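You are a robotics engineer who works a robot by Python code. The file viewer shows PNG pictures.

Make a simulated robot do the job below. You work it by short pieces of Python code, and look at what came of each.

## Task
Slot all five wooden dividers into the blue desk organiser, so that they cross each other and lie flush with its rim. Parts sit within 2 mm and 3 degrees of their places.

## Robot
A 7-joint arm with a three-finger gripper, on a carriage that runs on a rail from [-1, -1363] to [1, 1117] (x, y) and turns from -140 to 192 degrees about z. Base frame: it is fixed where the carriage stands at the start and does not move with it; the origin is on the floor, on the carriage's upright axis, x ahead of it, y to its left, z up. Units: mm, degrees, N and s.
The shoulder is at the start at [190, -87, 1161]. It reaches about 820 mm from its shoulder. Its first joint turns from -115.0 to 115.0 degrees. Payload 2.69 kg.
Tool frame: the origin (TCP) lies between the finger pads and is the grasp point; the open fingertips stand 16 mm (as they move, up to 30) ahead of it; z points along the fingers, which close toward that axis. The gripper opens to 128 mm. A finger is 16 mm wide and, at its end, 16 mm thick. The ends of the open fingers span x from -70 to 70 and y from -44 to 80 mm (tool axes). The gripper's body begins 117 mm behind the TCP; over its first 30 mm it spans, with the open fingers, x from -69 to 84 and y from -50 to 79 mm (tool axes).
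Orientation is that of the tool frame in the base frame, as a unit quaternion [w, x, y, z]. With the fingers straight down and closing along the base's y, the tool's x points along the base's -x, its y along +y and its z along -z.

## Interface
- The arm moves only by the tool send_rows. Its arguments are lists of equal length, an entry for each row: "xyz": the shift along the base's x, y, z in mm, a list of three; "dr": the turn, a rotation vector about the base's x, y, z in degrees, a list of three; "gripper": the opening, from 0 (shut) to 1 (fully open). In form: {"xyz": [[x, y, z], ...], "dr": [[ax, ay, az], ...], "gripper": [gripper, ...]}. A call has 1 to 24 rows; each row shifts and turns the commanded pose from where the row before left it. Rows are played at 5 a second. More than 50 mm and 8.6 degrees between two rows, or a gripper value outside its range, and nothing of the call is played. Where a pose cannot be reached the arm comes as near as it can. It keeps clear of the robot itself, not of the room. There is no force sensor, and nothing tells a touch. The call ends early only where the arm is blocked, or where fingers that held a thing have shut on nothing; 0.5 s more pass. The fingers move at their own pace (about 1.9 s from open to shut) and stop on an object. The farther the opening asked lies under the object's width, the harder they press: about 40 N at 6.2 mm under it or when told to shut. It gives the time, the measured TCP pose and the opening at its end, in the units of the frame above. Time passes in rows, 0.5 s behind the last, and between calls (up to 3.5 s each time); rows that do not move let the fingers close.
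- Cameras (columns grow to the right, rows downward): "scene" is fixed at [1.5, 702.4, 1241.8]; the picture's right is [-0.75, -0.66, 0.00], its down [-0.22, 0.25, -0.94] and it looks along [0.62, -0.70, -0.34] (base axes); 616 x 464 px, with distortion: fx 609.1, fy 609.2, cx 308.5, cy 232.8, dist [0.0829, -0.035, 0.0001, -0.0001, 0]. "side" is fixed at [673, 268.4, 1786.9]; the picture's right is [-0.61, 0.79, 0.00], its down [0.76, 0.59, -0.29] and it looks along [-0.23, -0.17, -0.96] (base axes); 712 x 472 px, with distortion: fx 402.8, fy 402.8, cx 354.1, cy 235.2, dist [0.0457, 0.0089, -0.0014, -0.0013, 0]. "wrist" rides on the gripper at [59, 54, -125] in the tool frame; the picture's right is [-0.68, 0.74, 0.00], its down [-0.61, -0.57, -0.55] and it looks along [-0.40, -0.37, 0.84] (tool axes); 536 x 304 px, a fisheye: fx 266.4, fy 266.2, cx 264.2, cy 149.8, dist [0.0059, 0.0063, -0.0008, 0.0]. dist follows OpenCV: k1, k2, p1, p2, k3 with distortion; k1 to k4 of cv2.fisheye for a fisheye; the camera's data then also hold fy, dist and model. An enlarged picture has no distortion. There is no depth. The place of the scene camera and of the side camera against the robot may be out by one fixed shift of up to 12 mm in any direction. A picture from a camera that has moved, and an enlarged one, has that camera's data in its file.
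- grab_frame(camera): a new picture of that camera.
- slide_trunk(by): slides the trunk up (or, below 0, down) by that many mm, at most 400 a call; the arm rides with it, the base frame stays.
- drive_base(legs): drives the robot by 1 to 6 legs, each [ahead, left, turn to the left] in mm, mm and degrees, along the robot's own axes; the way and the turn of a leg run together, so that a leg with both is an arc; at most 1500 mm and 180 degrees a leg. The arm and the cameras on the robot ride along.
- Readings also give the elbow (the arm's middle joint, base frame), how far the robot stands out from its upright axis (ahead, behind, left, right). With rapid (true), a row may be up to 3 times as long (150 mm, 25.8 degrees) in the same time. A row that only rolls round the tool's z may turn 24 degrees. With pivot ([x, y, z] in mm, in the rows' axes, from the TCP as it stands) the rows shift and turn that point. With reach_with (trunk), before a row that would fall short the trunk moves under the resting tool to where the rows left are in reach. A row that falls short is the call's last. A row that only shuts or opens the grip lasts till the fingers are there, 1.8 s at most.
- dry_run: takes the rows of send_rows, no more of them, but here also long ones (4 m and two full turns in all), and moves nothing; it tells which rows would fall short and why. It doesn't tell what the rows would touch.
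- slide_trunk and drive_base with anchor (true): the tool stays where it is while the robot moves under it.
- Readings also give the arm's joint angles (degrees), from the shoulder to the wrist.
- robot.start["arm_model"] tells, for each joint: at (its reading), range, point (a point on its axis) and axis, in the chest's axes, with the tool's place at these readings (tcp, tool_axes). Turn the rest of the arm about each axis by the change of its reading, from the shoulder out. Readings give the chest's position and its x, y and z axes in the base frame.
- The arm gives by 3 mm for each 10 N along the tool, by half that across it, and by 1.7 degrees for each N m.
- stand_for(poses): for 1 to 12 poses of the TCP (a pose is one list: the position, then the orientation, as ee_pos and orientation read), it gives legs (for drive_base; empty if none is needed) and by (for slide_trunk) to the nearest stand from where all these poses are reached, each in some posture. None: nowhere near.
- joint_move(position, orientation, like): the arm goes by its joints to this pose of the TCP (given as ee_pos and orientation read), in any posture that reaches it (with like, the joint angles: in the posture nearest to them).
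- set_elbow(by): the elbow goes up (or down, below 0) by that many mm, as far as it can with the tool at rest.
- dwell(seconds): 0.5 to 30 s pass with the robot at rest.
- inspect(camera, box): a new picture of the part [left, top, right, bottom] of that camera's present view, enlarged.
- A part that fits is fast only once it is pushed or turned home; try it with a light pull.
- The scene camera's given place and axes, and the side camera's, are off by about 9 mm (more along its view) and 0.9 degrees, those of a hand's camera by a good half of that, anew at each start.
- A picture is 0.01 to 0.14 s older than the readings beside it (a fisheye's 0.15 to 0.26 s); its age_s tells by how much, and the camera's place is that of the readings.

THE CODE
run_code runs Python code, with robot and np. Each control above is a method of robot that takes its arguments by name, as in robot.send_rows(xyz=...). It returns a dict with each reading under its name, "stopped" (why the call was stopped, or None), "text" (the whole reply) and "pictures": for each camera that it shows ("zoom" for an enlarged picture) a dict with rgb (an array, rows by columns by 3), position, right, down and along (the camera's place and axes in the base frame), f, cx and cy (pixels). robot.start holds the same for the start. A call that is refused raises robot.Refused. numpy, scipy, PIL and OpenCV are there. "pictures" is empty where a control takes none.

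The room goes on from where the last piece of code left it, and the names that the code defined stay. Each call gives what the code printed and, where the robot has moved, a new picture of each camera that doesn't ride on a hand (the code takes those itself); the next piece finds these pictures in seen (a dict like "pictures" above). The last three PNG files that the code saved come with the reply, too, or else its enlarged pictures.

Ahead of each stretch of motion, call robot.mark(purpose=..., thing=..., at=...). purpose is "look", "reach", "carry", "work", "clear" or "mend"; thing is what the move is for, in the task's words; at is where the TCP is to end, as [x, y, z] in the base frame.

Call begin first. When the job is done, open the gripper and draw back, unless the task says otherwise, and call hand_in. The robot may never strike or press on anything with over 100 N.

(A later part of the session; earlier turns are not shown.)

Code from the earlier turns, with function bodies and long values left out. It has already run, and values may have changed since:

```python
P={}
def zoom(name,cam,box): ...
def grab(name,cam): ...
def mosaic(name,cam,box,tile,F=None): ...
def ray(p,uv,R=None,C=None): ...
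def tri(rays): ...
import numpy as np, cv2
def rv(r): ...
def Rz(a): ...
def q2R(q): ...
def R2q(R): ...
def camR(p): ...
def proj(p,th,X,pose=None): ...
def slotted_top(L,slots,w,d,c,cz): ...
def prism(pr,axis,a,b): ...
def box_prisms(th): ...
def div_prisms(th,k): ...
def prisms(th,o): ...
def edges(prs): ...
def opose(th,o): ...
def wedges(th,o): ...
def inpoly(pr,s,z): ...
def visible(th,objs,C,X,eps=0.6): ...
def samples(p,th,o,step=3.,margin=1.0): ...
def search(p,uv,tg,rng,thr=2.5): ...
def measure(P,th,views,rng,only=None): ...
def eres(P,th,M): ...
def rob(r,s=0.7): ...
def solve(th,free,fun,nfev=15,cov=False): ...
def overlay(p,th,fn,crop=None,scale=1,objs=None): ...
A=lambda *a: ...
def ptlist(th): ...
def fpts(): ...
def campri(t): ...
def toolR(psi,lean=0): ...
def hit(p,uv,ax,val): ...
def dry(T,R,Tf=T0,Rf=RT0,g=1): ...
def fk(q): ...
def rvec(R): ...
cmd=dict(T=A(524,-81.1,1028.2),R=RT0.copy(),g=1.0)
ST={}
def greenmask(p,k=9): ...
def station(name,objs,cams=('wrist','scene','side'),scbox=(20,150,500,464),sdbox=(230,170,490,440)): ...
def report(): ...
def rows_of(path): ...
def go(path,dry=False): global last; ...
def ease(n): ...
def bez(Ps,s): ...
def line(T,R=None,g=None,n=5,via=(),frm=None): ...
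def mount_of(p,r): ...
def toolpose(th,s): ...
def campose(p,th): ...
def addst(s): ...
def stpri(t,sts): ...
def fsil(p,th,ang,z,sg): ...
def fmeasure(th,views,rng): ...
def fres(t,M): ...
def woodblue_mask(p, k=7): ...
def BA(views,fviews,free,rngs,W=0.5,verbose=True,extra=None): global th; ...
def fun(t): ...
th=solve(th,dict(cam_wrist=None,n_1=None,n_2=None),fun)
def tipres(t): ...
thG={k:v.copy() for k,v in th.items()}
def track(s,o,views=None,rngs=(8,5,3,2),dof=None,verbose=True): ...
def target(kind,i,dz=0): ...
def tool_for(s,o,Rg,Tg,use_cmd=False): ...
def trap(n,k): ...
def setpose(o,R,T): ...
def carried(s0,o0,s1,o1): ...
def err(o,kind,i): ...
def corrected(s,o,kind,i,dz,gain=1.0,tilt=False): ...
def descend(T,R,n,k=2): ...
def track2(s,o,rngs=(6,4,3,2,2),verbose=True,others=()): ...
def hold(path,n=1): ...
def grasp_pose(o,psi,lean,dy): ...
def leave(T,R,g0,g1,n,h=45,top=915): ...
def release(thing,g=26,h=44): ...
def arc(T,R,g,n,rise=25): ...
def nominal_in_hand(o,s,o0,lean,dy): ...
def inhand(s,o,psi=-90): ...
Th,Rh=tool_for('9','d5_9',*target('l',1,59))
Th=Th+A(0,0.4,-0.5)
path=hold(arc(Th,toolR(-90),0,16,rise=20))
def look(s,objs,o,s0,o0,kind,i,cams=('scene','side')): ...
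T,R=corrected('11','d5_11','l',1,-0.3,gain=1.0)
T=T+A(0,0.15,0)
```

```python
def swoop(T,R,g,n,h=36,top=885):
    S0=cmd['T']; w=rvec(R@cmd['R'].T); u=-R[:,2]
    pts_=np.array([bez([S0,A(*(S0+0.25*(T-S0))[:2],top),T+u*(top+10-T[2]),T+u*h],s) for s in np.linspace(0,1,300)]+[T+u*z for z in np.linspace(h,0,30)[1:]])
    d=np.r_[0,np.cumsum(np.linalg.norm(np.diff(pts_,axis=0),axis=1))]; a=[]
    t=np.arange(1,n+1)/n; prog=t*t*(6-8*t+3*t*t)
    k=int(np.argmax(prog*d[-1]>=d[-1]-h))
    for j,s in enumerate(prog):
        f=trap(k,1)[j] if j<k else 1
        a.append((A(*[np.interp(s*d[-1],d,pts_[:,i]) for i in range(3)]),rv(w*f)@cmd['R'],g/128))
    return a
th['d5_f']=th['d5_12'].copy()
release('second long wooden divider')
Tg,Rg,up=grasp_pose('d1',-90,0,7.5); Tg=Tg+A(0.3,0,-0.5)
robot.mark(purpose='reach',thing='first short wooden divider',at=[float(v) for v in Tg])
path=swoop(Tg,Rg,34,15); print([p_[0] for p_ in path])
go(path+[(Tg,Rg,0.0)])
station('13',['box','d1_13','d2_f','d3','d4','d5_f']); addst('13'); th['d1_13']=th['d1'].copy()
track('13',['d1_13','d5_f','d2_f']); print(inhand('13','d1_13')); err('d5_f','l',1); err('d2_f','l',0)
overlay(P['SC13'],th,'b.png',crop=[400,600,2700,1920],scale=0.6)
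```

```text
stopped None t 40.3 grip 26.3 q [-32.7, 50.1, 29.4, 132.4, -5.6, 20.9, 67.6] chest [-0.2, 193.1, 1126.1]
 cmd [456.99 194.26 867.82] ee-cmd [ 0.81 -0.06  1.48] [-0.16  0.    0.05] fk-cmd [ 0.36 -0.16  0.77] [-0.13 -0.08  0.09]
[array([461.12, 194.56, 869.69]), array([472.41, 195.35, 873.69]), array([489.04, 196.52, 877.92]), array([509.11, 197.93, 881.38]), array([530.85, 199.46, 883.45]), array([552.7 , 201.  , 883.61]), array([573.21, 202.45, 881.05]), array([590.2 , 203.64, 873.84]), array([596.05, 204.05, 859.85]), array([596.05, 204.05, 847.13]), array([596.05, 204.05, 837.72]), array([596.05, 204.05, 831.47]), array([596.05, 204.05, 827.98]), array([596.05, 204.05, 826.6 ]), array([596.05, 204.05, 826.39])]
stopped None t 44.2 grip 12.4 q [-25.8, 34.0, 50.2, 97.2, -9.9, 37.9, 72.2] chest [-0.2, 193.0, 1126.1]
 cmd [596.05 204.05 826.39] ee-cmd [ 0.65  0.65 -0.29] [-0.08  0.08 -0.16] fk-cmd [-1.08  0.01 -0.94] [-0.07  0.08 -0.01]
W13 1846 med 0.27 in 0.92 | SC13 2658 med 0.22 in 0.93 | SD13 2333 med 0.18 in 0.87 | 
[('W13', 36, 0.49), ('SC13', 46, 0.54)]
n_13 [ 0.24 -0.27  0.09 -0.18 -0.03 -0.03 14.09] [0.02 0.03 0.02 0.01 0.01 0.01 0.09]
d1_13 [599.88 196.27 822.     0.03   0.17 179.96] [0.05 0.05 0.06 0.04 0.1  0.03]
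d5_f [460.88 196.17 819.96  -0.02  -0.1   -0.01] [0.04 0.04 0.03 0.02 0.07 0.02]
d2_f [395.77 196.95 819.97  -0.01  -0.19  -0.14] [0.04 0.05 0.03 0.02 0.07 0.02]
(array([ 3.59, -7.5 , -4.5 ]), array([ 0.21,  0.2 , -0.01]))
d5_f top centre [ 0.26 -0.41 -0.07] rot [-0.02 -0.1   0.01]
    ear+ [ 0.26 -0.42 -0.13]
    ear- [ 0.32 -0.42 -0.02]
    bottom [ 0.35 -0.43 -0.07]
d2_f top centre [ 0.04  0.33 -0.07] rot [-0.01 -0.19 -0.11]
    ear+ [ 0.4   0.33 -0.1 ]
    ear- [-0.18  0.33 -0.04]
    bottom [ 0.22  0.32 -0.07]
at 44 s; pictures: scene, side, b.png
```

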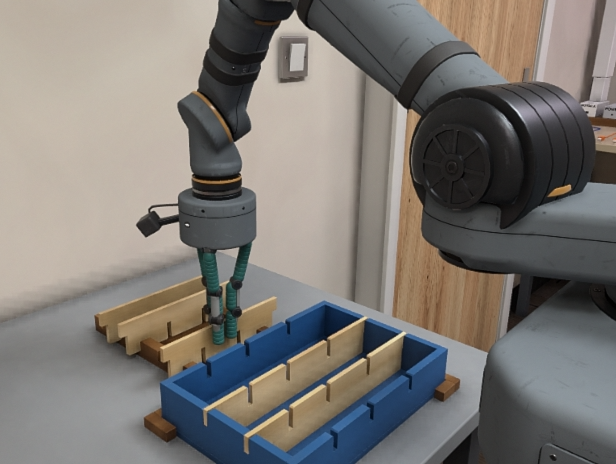

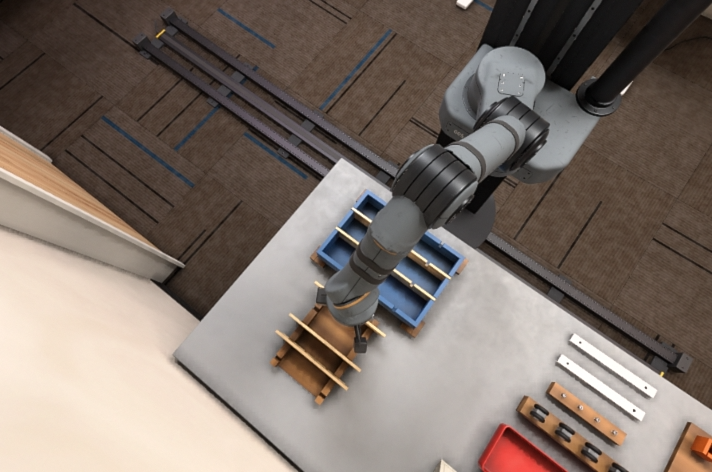

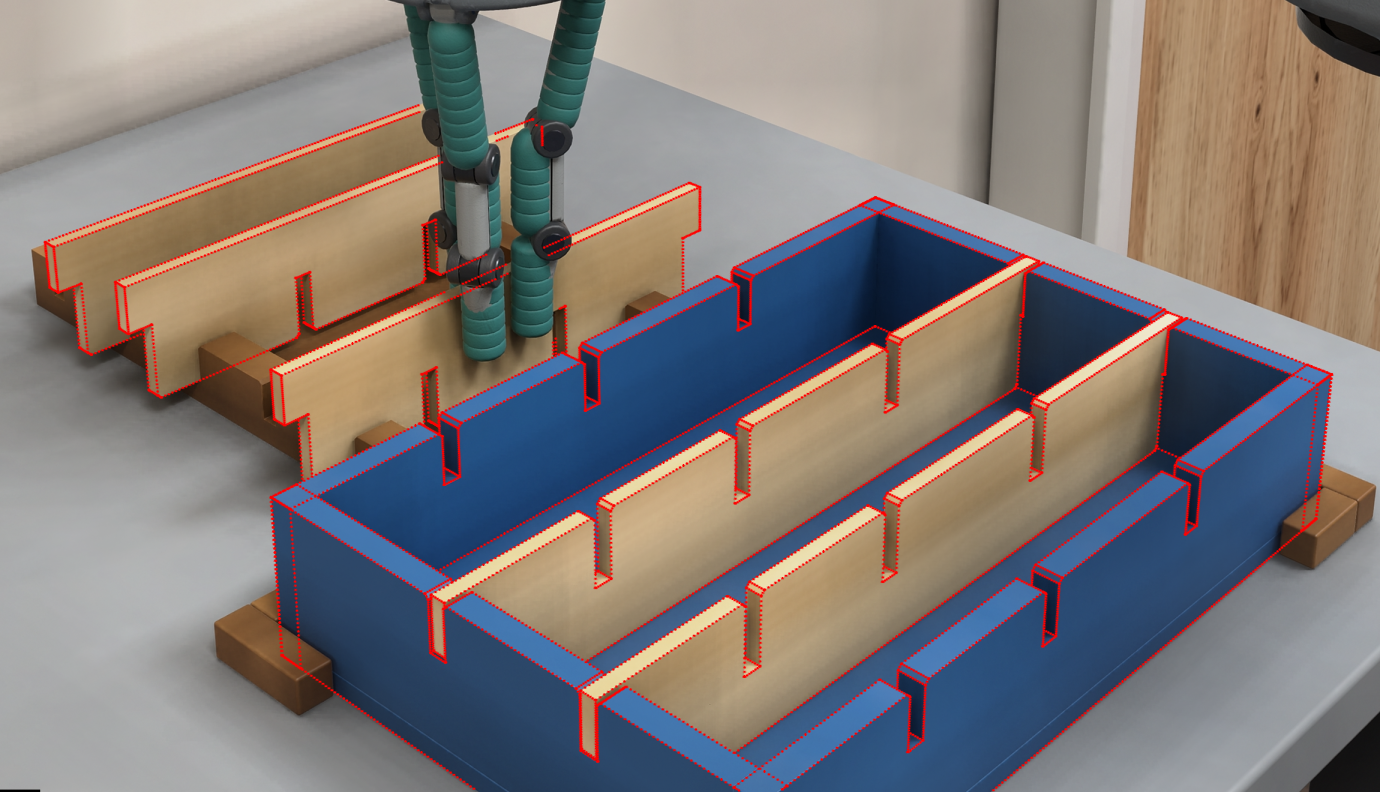

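```python
def carry_path(Th,Rh,n=16,u=A(0,0,1)):
    S0=cmd['T']; R0_=cmd['R']; w=rvec(Rh@R0_.T)
    a=[(S0+u*s,R0_,0.0) for s in(3,11,24,40,55,66)]
    S1=S0+u*66; zt=S0[2]+80
    for j,(e,f) in enumerate(zip(ease(n),trap(n-1,3).tolist()+[1.0])):
        t=(j+1)/n; T=S1+(Th-S1)*e; T[2]=bez([[S1[2]],[zt+14],[zt],[Th[2]+1],[Th[2]]],t)[0]
        a.append((T,rv(w*f)@R0_,0.0))
    return a
Th,Rh=tool_for('13','d1_13',*target('s',0,58)); print(Th,rvec(Rh@toolR(0).T))
robot.mark(purpose='carry',thing='first short wooden divider',at=[float(v) for v in Th-A(0,0,58)])
path=hold(carry_path(Th,Rh),2); print([p_[0] for p_ in path])
go(path,dry=True); go(path)
look('14',['box','d2_f','d5_f','d3','d4'],'d1_14','13','d1_13','s',0,cams=('wrist','scene','side'))
sav=th['d1_14'].copy(); track('14','d1_14',rngs=(6,4,3,2)); err('d1_14','s',0); print(inhand('14','d1_14'))
overlay(P['SC14'],th,'b.png',crop=[900,650,2700,1920],scale=0.7)
```

```text
[428.08 133.09 882.5 ] [ 0.2  -0.21 -0.02]
[array([596.05, 204.05, 829.39]), array([596.05, 204.05, 837.39]), array([596.05, 204.05, 850.39]), array([596.05, 204.05, 866.39]), array([596.05, 204.05, 881.39]), array([596.05, 204.05, 892.39]), array([594.44, 203.37, 898.43]), array([589.66, 201.35, 902.71]), array([581.9 , 198.07, 905.4 ]), array([571.45, 193.66, 906.7 ]), array([558.73, 188.28, 906.8 ]), array([544.21, 182.15, 905.89]), array([528.45, 175.49, 904.16]), array([512.06, 168.57, 901.8 ]), array([495.68, 161.65, 898.99]), array([479.92, 154.99, 895.93]), array([465.4 , 148.86, 892.79]), array([452.68, 143.48, 889.77]), array([442.23, 139.07, 887.05]), array([434.47, 135.79, 884.81]), array([429.69, 133.77, 883.23]), array([428.08, 133.09, 882.5 ]), array([428.08, 133.09, 882.5 ]), array([428.08, 133.09, 882.5 ])]
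24 rows; max 18.0 7.5
every row is in reach
stopped None t 49.1 grip 12.4 q [-12.4, 36.6, 21.8, 143.0, -3.1, 17.6, -29.8] chest [0.1, 193.4, 1126.1]
 cmd [428.08 133.09 882.5 ] ee-cmd [-1.48 -0.39  1.2 ] [0.15 0.21 0.02] fk-cmd [-0.36 -0.37  1.48] [ 0.13  0.1  -0.08]
d1_14 top centre [-0.11 -0.43 58.39] rot [ 0.3   0.08 -0.08]
    ear+ [-0.14 -0.46 58.25]
    ear- [-0.14 -0.19 58.52]
    bottom [-0.18 -0.16 58.39]
   fit [('SC14', 'box', 0.9), ('SC14', 'd2_f', 0.92), ('SC14', 'd5_f', 0.92), ('SC14', 'd3', 0.95), ('SC14', 'd4', 0.99), ('SC14', 'd1_14', 0.94), ('SD14', 'box', 0.86), ('SD14', 'd2_f', 0.87), ('SD14', 'd5_f', 0.98), ('SD14', 'd3', 0.77), ('SD14', 'd4', 0.94), ('SD14', 'd1_14', 0.74)]
W14 1724 med 0.27 in 0.92 | SC14 2502 med 0.23 in 0.93 | SD14 2713 med 0.18 in 0.89 | 
[('W14', 37, 0.47), ('SC14', 28, 2.38)]
n_14 [ 0.64 -0.49  0.03  0.13  0.13 -0.16 13.68] [0.03 0.04 0.05 0.02 0.01 0.01 0.1 ]
d1_14 [435.47 136.3  878.44   0.24   0.09 -90.14] [0.06 0.06 0.05 0.08 0.04 0.03]
d1_14 top centre [-0.12 -0.39 58.4 ] rot [ 0.24  0.09 -0.11]
    ear+ [-0.16 -0.51 58.24]
    ear- [-0.15 -0.11 58.56]
    bottom [-0.21 -0.18 58.4 ]
(array([ 3.7 , -6.73, -4.13]), array([0.18, 0.09, 0.04]))
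at 49 s; pictures: scene, side, b.png
```

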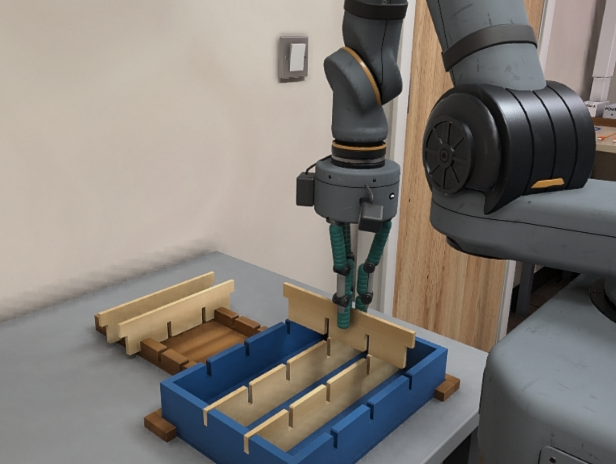

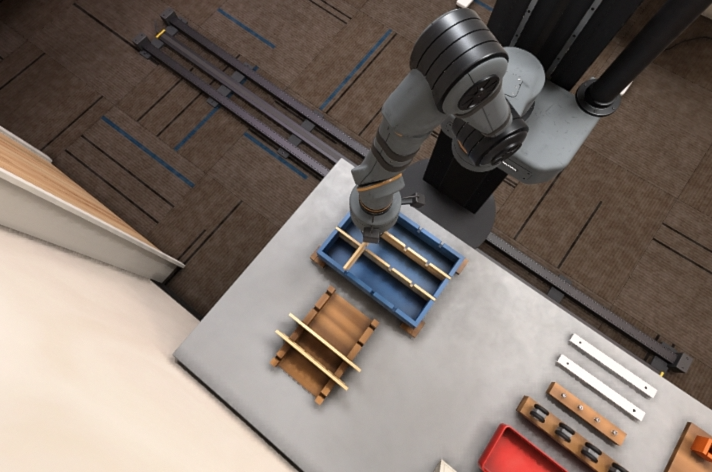

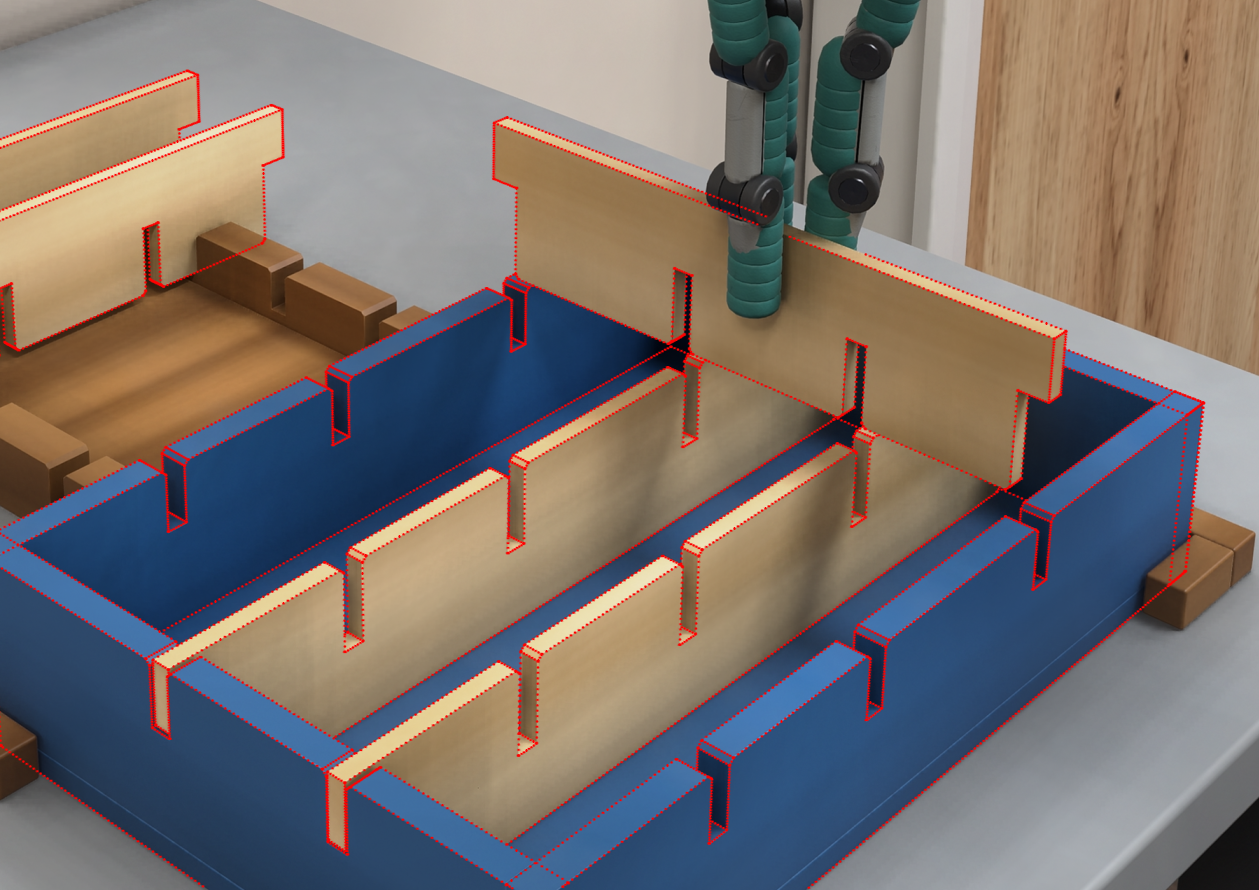

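```python
go(descend(*corrected('14','d1_14','s',0,0),10),dry=True)
go(hold(descend(*corrected('14','d1_14','s',0,23,gain=0.9),8)))
look('15',['box','d2_f','d5_f','d3','d4'],'d1_15','14','d1_14','s',0)
overlay(P['SC15'],th,'b.png',crop=[900,750,2700,1920],scale=0.6)
```

```text
10 rows; max 9.0 0.1
every row is in reach
stopped None t 51.0 grip 12.4 q [-23.6, 53.0, 30.8, 139.6, 1.4, 10.1, -36.0] chest [-0.5, 194.0, 1124.2]
 cmd [428.23 133.33 847.1 ] ee-cmd [-0.83  0.37  2.4 ] [-0.08 -1.05  0.15] fk-cmd [-1.27  0.93  1.87] [-0.11 -0.84  0.11]
d1_15 top centre [-0.11 -0.77 23.52] rot [ 0.34 -1.1   0.25]
    ear+ [ 0.25 -0.23 25.45]
    ear- [ 0.29 -1.08 21.6 ]
    bottom [ 0.88 -0.46 23.53]
   fit [('SC15', 'box', 0.45), ('SC15', 'd2_f', 0.08), ('SC15', 'd5_f', 0.45), ('SC15', 'd3', 0.95), ('SC15', 'd4', 0.99), ('SC15', 'd1_15', 0.47), ('SD15', 'box', 0.64), ('SD15', 'd2_f', 0.54), ('SD15', 'd5_f', 0.75), ('SD15', 'd3', 0.76), ('SD15', 'd4', 0.94), ('SD15', 'd1_15', 0.56)]
at 51 s; pictures: scene, side, b.png
```

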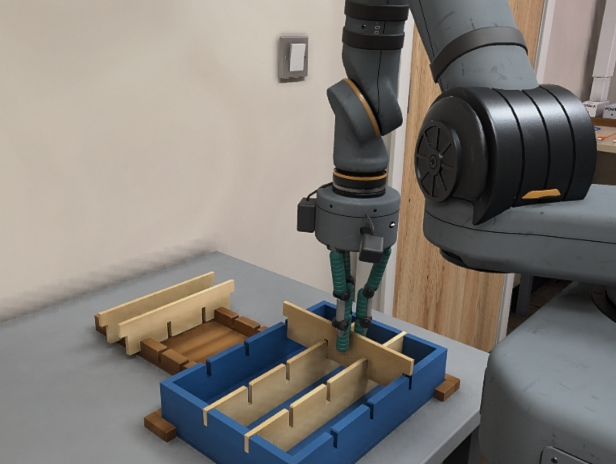

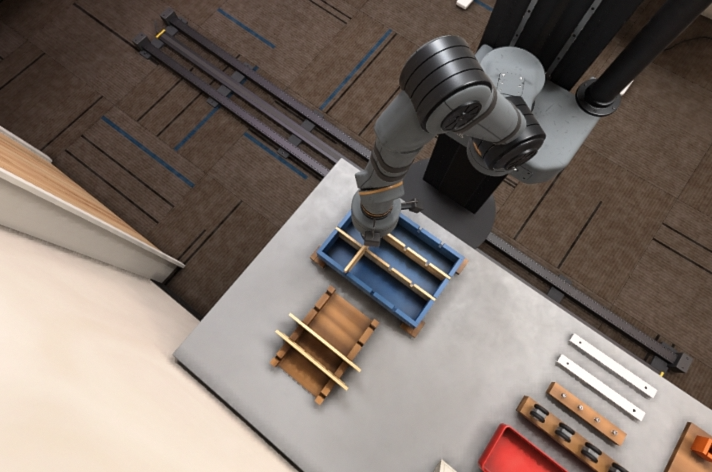

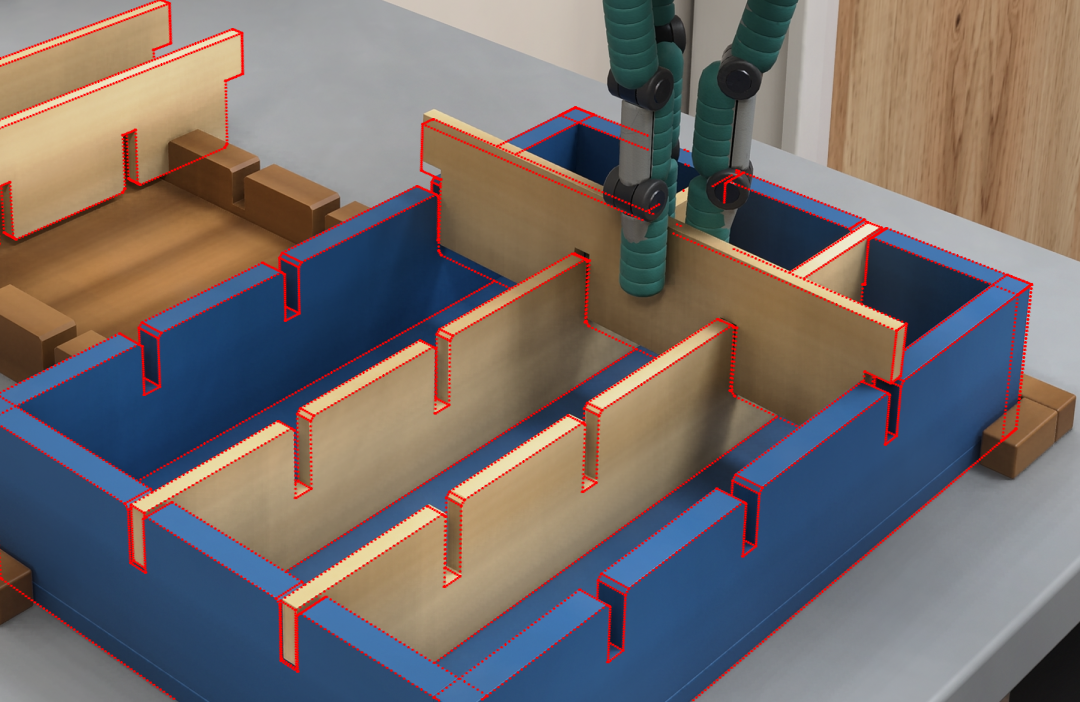

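```python
station('15',['box','d2_f','d5_f','d3','d4','d1_15'])
th['d1_15'][2]+=2; th['d1_15'][4]-=1.0
fr={'n_15':None,'box':None,'d1_15':None,'d2_f':None,'d5_f':None}
BA(['SC15','SD15'],['SC15'],fr,(10,8,5,3,2),verbose=False)
BA(['SC15','SD15','W15'],['SC15','W15'],fr,(8,5,3,2))
err('d1_15','s',0); err('d2_f','l',0); err('d5_f','l',1); print(inhand('15','d1_15'),thG['box'])
overlay(P['SC15'],th,'a.png',crop=[1550,880,2500,1550],scale=1.6)
overlay(P['W15'],th,'b.png',scale=0.6)
```

```text
Traceback (most recent call last):
  File "code36", line 5, in <module>
    BA(['SC15','SD15'],['SC15'],fr,(10,8,5,3,2),verbose=False)
    ~~^^^^^^^^^^^^^^^^^^^^^^^^^^^^^^^^^^^^^^^^^^^^^^^^^^^^^^^^
  File "code12", line 76, in BA
    th,S=solve(th,free,fun,10,True)
         ~~~~~^^^^^^^^^^^^^^^^^^^^^
  File "code12", line 75, in fun
    return np.concatenate([W*rob(np.concatenate(eres(P,t,M)+fres(t,FM)),s),campri(t),stpri(t,sts)]+([extra(t)] if extra else []))
                                                                                     ~~~~~^^^^^^^
  File "code12", line 29, in stpri
    n=t['n_'+s]; o+=[(n[:6]-ST[s]['ee'])/A(.5,.5,.5,.1,.1,.1),(n[:6]-ST[s]['fk']-t['fkoff'])/A(.8,.8,.8,.15,.15,.15),n[:6]/A(1,1,1,.4,.4,.4),[(n[6]-8-ST[s]['r']['grip_width']/2)/1.0]]
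                            ~~~~~^^^^^^
KeyError: 'ee'
at 51 s; pictures: 1081_zoom.png, 1082_zoom.png, 1083_zoom.png
```

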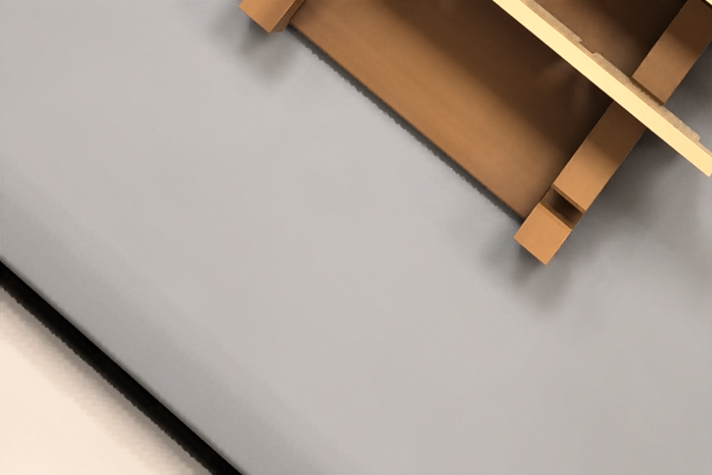

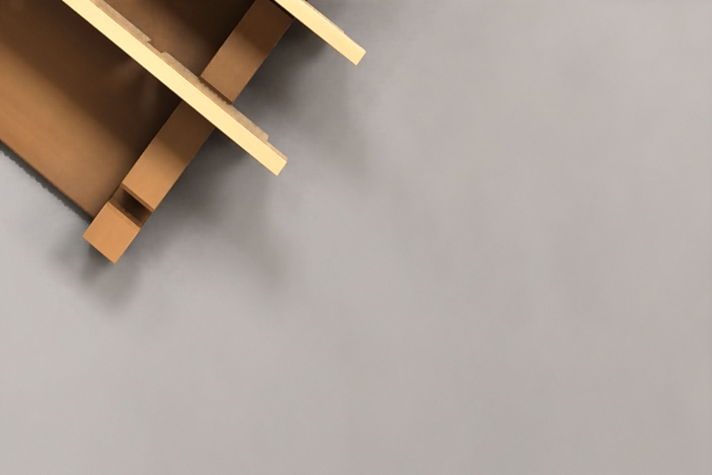

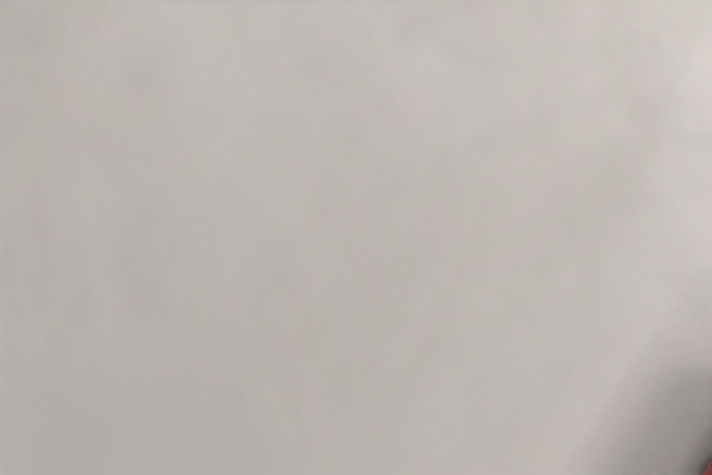

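```python
addst('15'); th['n_15'][:6]=ST['15']['ee']
BA(['SC15','SD15'],['SC15'],fr,(10,8,5,3,2),verbose=False)
err('d1_15','s',0)
BA(['SC15','SD15','W15'],['SC15','W15'],fr,(8,5,3,2))
err('d1_15','s',0); err('d2_f','l',0); err('d5_f','l',1); print(inhand('15','d1_15'),thG['box'])
overlay(P['SC15'],th,'a.png',crop=[1550,880,2500,1550],scale=1.6)
overlay(P['W15'],th,'b.png',scale=0.6)
```

```text
d1_15 top centre [-1.35 -0.05 26.  ] rot [-0.1  -2.31  0.08]
    ear+ [-0.62  0.07 30.05]
    ear- [-0.46 -0.22 21.99]
    bottom [ 0.73 -0.13 26.04]
SC15 2424 med 0.23 in 0.94 | SD15 2719 med 0.18 in 0.87 | W15 1582 med 0.26 in 0.90 | 
[('SC15', 32, 0.53), ('W15', 37, 0.37)]
n_15 [-0.27 -0.61  4.03 -0.14 -1.02  0.24 13.66] [0.03 0.04 0.05 0.02 0.01 0.01 0.09]
box [435.95 196.62 820.04   0.     0.01   0.04] [0.02 0.02 0.03 0.01 0.01 0.01]
d1_15 [434.38 135.87 845.52   0.18  -2.63 -89.38] [0.09 0.07 0.07 0.09 0.05 0.04]
d2_f [396.13 196.12 819.98  -0.02  -0.05  -0.08] [0.03 0.05 0.05 0.03 0.05 0.02]
d5_f [461.21 196.18 819.96  -0.03  -0.1    0.03] [0.04 0.04 0.05 0.03 0.06 0.02]
d1_15 top centre [-1.62 -0.84 25.49] rot [ 0.16 -2.64  0.58]
    ear+ [-0.81  0.22 30.12]
    ear- [-0.59 -1.78 20.91]
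    bottom [ 0.76 -0.68 25.55]
d2_f top centre [ 0.07 -0.47 -0.06] rot [-0.02 -0.05 -0.12]
    ear+ [ 0.39 -0.48 -0.12]
    ear- [-0.21 -0.48  0.  ]
    bottom [ 0.12 -0.49 -0.06]
d5_f top centre [ 0.25 -0.45 -0.08] rot [-0.03 -0.11 -0.01]
    ear+ [ 0.31 -0.47 -0.16]
    ear- [ 0.26 -0.47  0.01]
    bottom [ 0.35 -0.49 -0.08]
(array([ 3.11, -6.31, -5.74]), array([-1.4 , -0.1 ,  0.29])) [435.62 196.6  820.04   0.     0.    -0.03]
at 51 s; pictures: a.png, b.png
```

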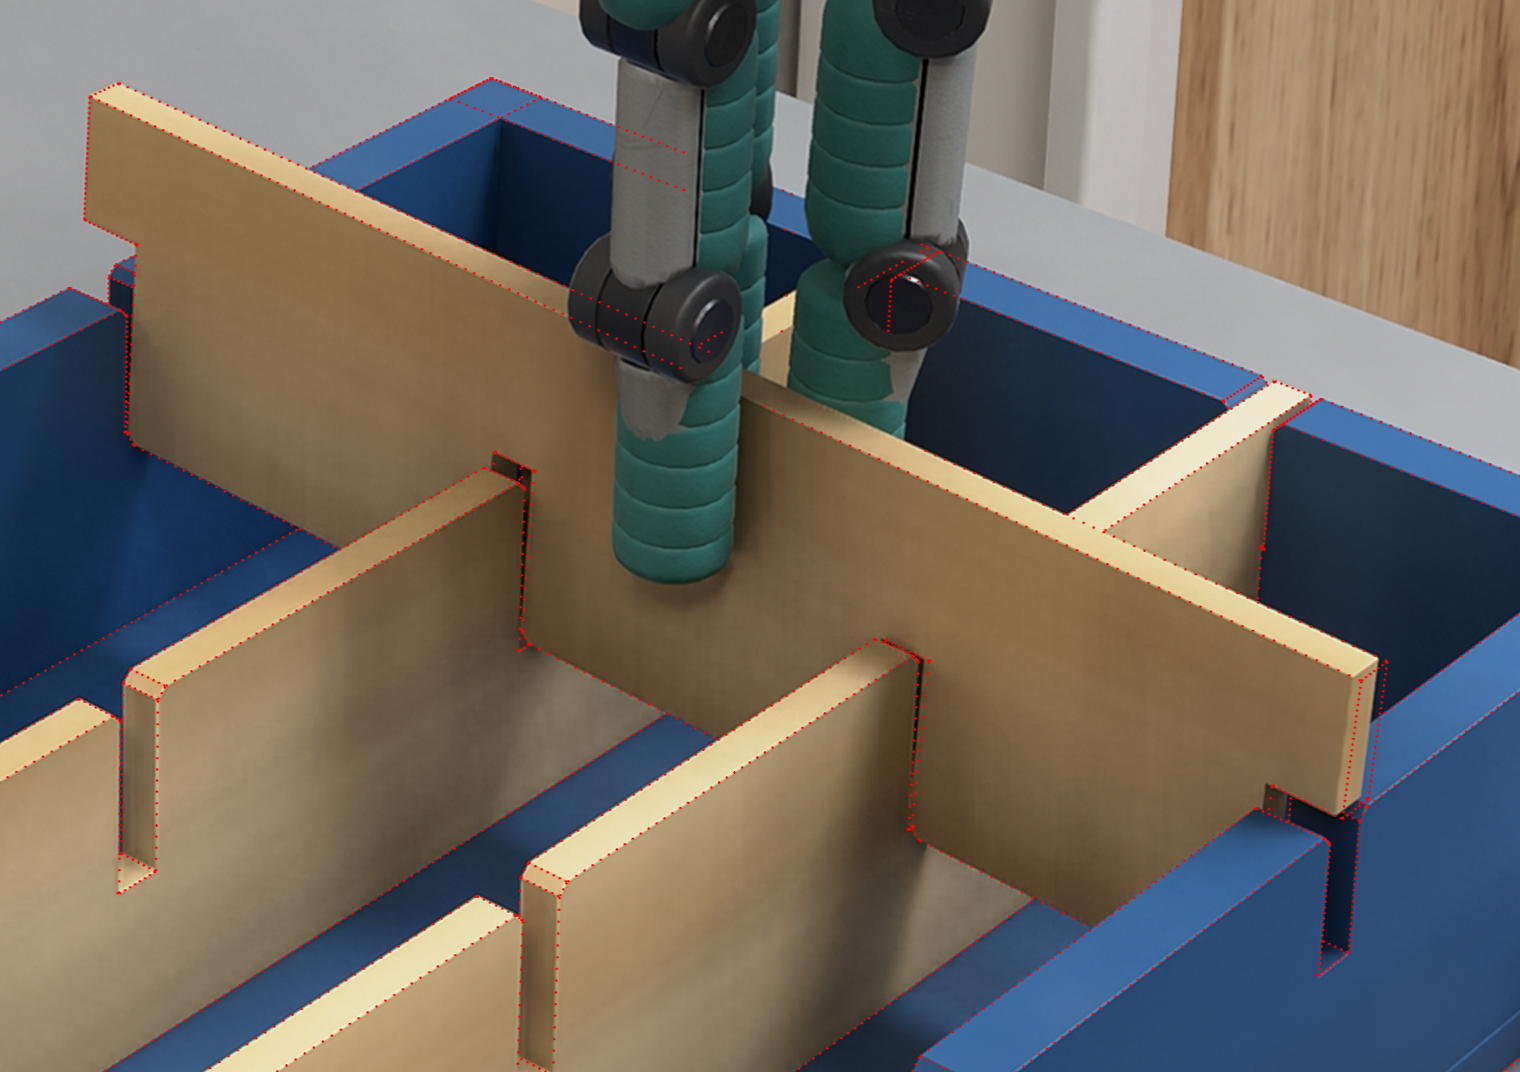

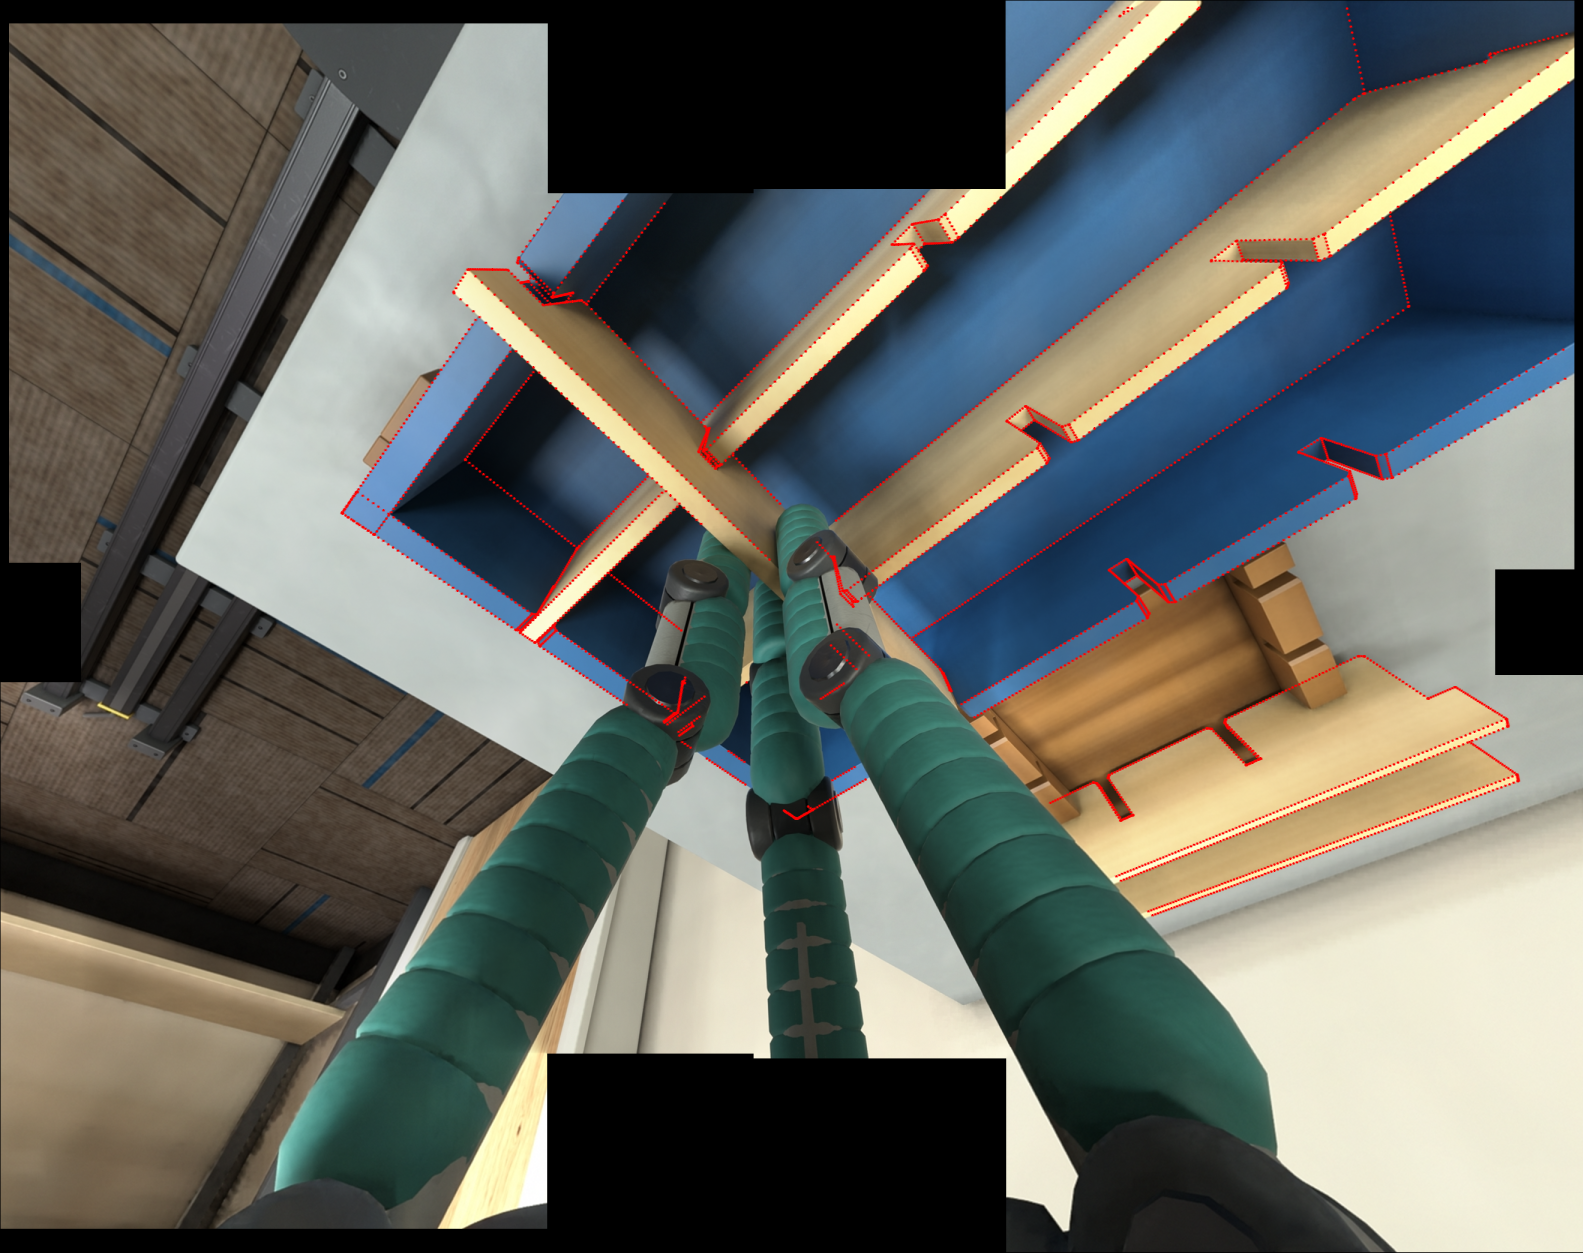

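```python
BA(['W15'],['W15'],{'n_15':None,'d1_15':None},(6,4,3,2)); print('W15 only',inhand('15','d1_15')); err('d1_15','s',0)
b15=th['box'].copy(); d2s,d5s=th['d2_f'].copy(),th['d5_f'].copy()
th['box']=thG['box'].copy(); P['W14']['objs']=['box','d3','d4','d1_14']
BA(['W14'],['W14'],{'n_14':None,'d1_14':None},(4,3,2),verbose=False); print('W14 only',inhand('14','d1_14'),th['n_14']); err('d1_14','s',0)
th['box']=b15; th['box'][3:5]=0
T,R=tool_for('15','d1_15',*target('s',0,28)); print(T,rvec(R@cmd['R'].T),cmd['T'])
```

```text
W15 1584 med 0.24 in 0.92 | 
[('W15', 37, 0.4)]
n_15 [-0.27 -0.63  4.04 -0.13 -1.01  0.24 13.69] [0.02 0.04 0.04 0.02 0.01 0.01 0.1 ]
d1_15 [435.   136.08 846.41   0.1   -1.95 -89.65] [0.27 0.18 0.43 0.14 0.34 0.1 ]
W15 only (array([ 3.33, -6.96, -4.88]), array([-0.72, -0.03,  0.03]))
d1_15 top centre [-1.   -0.64 26.38] rot [ 0.1  -1.96  0.31]
    ear+ [-0.37 -0.06 29.8 ]
    ear- [-0.25 -1.14 22.97]
    bottom [ 0.76 -0.55 26.41]
W14 only (array([ 3.4 , -7.44, -4.77]), array([ 0.17,  0.  , -0.02])) [ 0.66 -0.5   0.05  0.13  0.13 -0.16 13.74]
d1_14 top centre [ 0.6  -0.7  57.77] rot [ 0.33  0.09 -0.18]
    ear+ [ 0.57 -0.89 57.62]
    ear- [ 0.57 -0.28 57.92]
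    bottom [ 0.52 -0.4  57.77]
[429.1  133.39 853.01] [-0.23  0.94 -0.07] [428.23 133.33 847.1 ]
at 51 s; pictures: none, as the robot has not moved
```

```python
T=A(428.7,133.7,854.0); R=rv([-0.15,1.15,0])@cmd['R']
robot.mark(purpose='mend',thing='first short wooden divider',at=[float(v) for v in T])
go(hold(line(T,R,n=4),2))
def look2(s,objs,o,s0,o0,kind,i,loose=('d2_f','d5_f'),pre=None):
    station(s,objs+[o]); addst(s); th['n_'+s][:6]=ST[s]['ee']*A(.3,.5,.7,1,1,1); carried(s0,o0,s,o)
    if pre is not None: th[o]+=pre
    fr={'n_'+s:None,o:None,'box':[0,1,5],**{k:None for k in loose}}
    BA(['SC'+s,'SD'+s],['SC'+s],fr,(10,8,5,3,2),verbose=False); print('FIXED',th['box']); err(o,kind,i)
    M=measure(P,th,['SC'+s,'SD'+s],3)
    print('   fit',[(m['v'][:2],m['o'],float((abs(e)<.8).mean().round(2))) for m,e in zip(M,eres(P,th,M))])
    th[o+'w']=th[o].copy(); P['W'+s]['objs']=objs+[o+'w']
    BA(['W'+s],['W'+s],{'n_'+s:None,o+'w':None},(10,8,5,3,2),verbose=False); print('WRIST',th['n_'+s],inhand(s,o+'w',PSI)); err(o+'w',kind,i)
PSI=-90
look2('16',['box','d2_f','d5_f','d3','d4'],'d1_16','15','d1_15','s',0,pre=A(0,0,0,0,-0.35,0))
overlay(P['SC16'],th,'a.png',crop=[1550,880,2500,1550],scale=1.2)
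```

```text
stopped None t 52.3 grip 12.4 q [-23.4, 51.5, 30.4, 137.4, -5.6, 15.0, -30.3] chest [-0.1, 194.6, 1125.3]
 cmd [428.7 133.7 854. ] ee-cmd [-0.7  0.4  0.7] [-0.05 -0.13  0.15] fk-cmd [-0.35  1.21  0.85] [-0.04 -0.05  0.14]
FIXED [436.   196.62 820.04   0.     0.     0.05]
d1_16 top centre [ 0.2   0.53 30.23] rot [-0.11 -0.29  0.14]
    ear+ [ 0.3   0.73 30.73]
    ear- [ 0.31  0.25 29.72]
    bottom [ 0.47  0.43 30.23]
   fit [('SC', 'box', 0.92), ('SC', 'd2_f', 0.92), ('SC', 'd5_f', 0.9), ('SC', 'd3', 0.95), ('SC', 'd4', 0.99), ('SC', 'd1_16', 0.97), ('SD', 'box', 0.87), ('SD', 'd2_f', 0.86), ('SD', 'd5_f', 0.95), ('SD', 'd3', 0.76), ('SD', 'd4', 0.94), ('SD', 'd1_16', 0.78)]
WRIST [ 0.53  0.04  0.73 -0.11 -0.18  0.14 13.66] (array([ 3.39, -6.83, -4.61]), array([-1.25, -0.03,  0.01]))
d1_16w top centre [-0.06  0.44 29.99] rot [-0.03 -0.5   0.18]
    ear+ [ 0.11  0.74 30.86]
    ear- [ 0.11  0.12 29.12]
    bottom [ 0.38  0.41 29.99]
at 52 s; pictures: scene, side, a.png
```

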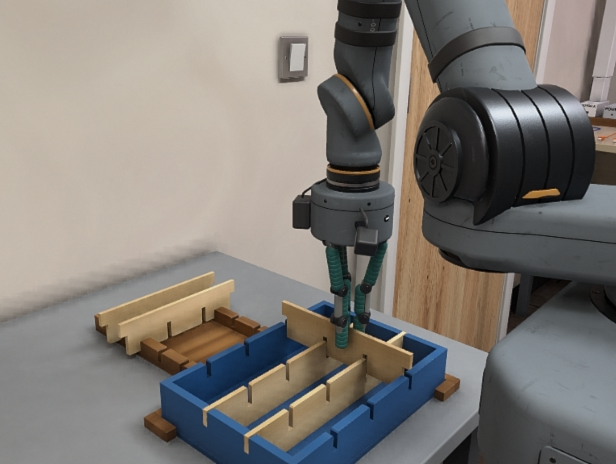

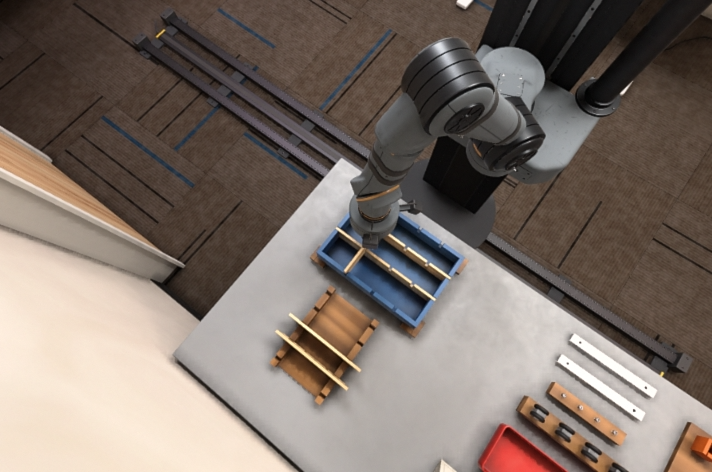

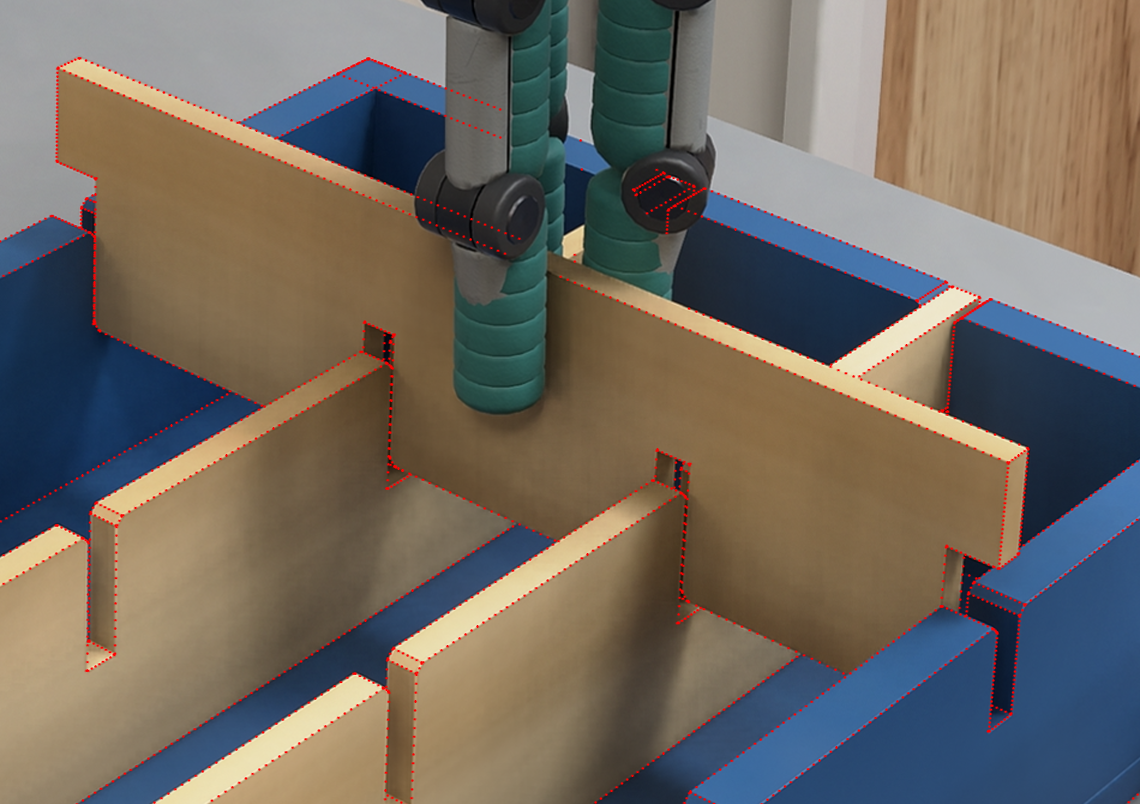

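```python
T,R=corrected('16','d1_16','s',0,22.5,tilt=True); T=T+A(-0.25,0,0); print(T-cmd['T'],rvec(R@cmd['R'].T))
robot.mark(purpose='carry',thing='first short wooden divider',at=[float(v) for v in T-A(0,0,22.5)])
go(hold(descend(T,R,6,k=1),1))
look2('17',['box','d2_f','d5_f','d3','d4'],'d1_17','16','d1_16w','s',0)
overlay(P['SC17'],th,'a.png',crop=[1550,880,2500,1550],scale=1.0)
```

```text
[-0.44 -0.52 -7.7 ] [ 0.11  0.29 -0.14]
stopped None t 53.9 grip 12.4 q [-23.0, 51.4, 32.2, 137.0, -4.6, 13.9, -31.0] chest [-0.2, 194.6, 1125.3]
 cmd [428.26 133.18 846.3 ] ee-cmd [ 0.34 -0.48  1.8 ] [ 0.18 -0.08  0.17] fk-cmd [-0.23  0.55  0.97] [ 0.23 -0.03  0.26]
FIXED [436.   196.62 820.04   0.     0.     0.05]
d1_17 top centre [-0.12 -0.42 22.69] rot [0.22 0.01 0.16]
    ear+ [-0.12 -0.06 22.68]
    ear- [-0.12 -0.62 22.7 ]
    bottom [-0.13 -0.22 22.69]
   fit [('SC', 'box', 0.93), ('SC', 'd2_f', 0.93), ('SC', 'd5_f', 0.92), ('SC', 'd3', 0.95), ('SC', 'd4', 0.99), ('SC', 'd1_17', 0.96), ('SD', 'box', 0.86), ('SD', 'd2_f', 0.88), ('SD', 'd5_f', 0.95), ('SD', 'd3', 0.76), ('SD', 'd4', 0.94), ('SD', 'd1_17', 0.73)]
WRIST [ 1.44  0.    0.98  0.17 -0.1   0.27 13.66] (array([ 3.27, -6.65, -4.88]), array([-1.41, -0.09,  0.05]))
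d1_17w top centre [ 0.19 -0.2  22.26] rot [ 0.43 -0.29  0.21]
    ear+ [ 0.29  0.31 22.77]
    ear- [ 0.29 -0.42 21.75]
    bottom [ 0.45  0.19 22.26]
at 54 s; pictures: scene, side, a.png
```

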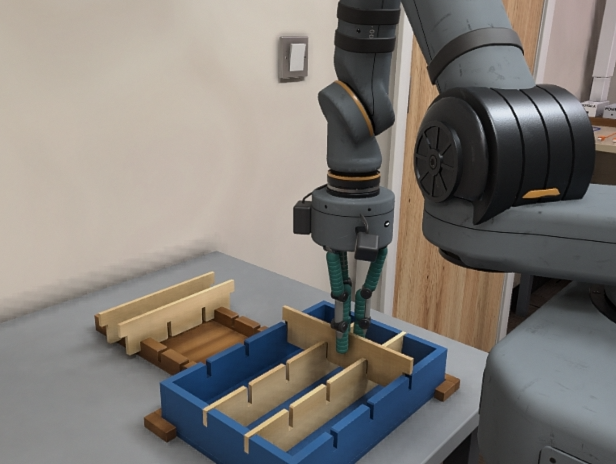

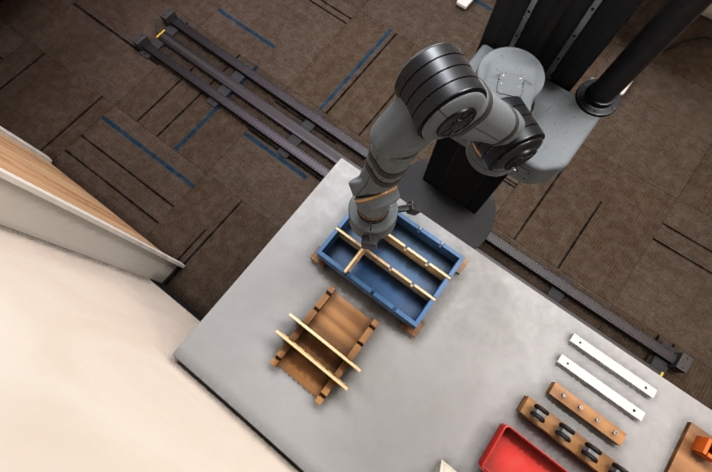

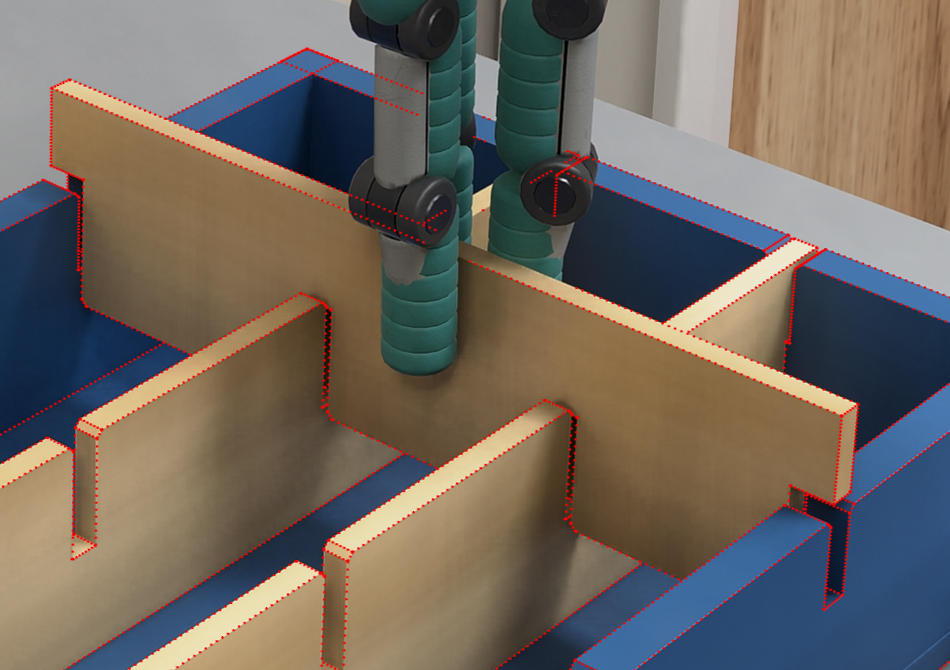

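```python
T,R=corrected('17','d1_17','s',0,-0.3,gain=0.7); T[0]=cmd['T'][0]-0.1; print(T-cmd['T'],rvec(R@cmd['R'].T))
robot.mark(purpose='carry',thing='first short wooden divider',at=[float(v) for v in T])
go(hold(descend(T,R,9,k=1),1))
look2('18',['box','d2_f','d5_f','d3','d4'],'d1_18','17','d1_17w','s',0)
overlay(P['SC18'],th,'a.png',crop=[1550,880,2500,1550],scale=1.0)
```

```text
[ -0.1    0.24 -22.99] [ 0.    0.   -0.11]
stopped None t 56.3 grip 12.4 q [-24.0, 52.5, 37.4, 136.3, -4.5, 8.6, -28.4] chest [-0.4, 194.6, 1125.3]
 cmd [428.16 133.42 823.31] ee-cmd [ 0.54 -0.42  0.59] [ 0.18 -0.08  0.28] fk-cmd [0.23 1.02 1.02] [ 0.12 -0.07  0.25]
FIXED [436.   196.62 820.04   0.     0.     0.05]
d1_18 top centre [-0.17  0.27 -0.1 ] rot [0.17 0.02 0.03]
    ear+ [-0.17  0.38 -0.13]
    ear- [-0.17  0.27 -0.08]
    bottom [-0.18  0.42 -0.1 ]
   fit [('SC', 'box', 0.94), ('SC', 'd2_f', 0.93), ('SC', 'd5_f', 0.91), ('SC', 'd3', 0.95), ('SC', 'd4', 0.99), ('SC', 'd1_18', 0.96), ('SD', 'box', 0.84), ('SD', 'd2_f', 0.89), ('SD', 'd5_f', 0.95), ('SD', 'd3', 0.76), ('SD', 'd4', 0.94), ('SD', 'd1_18', 0.71)]
WRIST [ 0.88  0.02  0.95  0.13 -0.12  0.27 13.66] (array([ 3.38, -6.72, -4.58]), array([-1.33, -0.05,  0.01]))
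d1_18w top centre [-0.39  0.15 -0.47] rot [ 0.34 -0.22  0.06]
    ear+ [-0.32  0.36 -0.1 ]
    ear- [-0.32  0.17 -0.85]
    bottom [-0.2   0.45 -0.47]
at 56 s; pictures: scene, side, a.png
```

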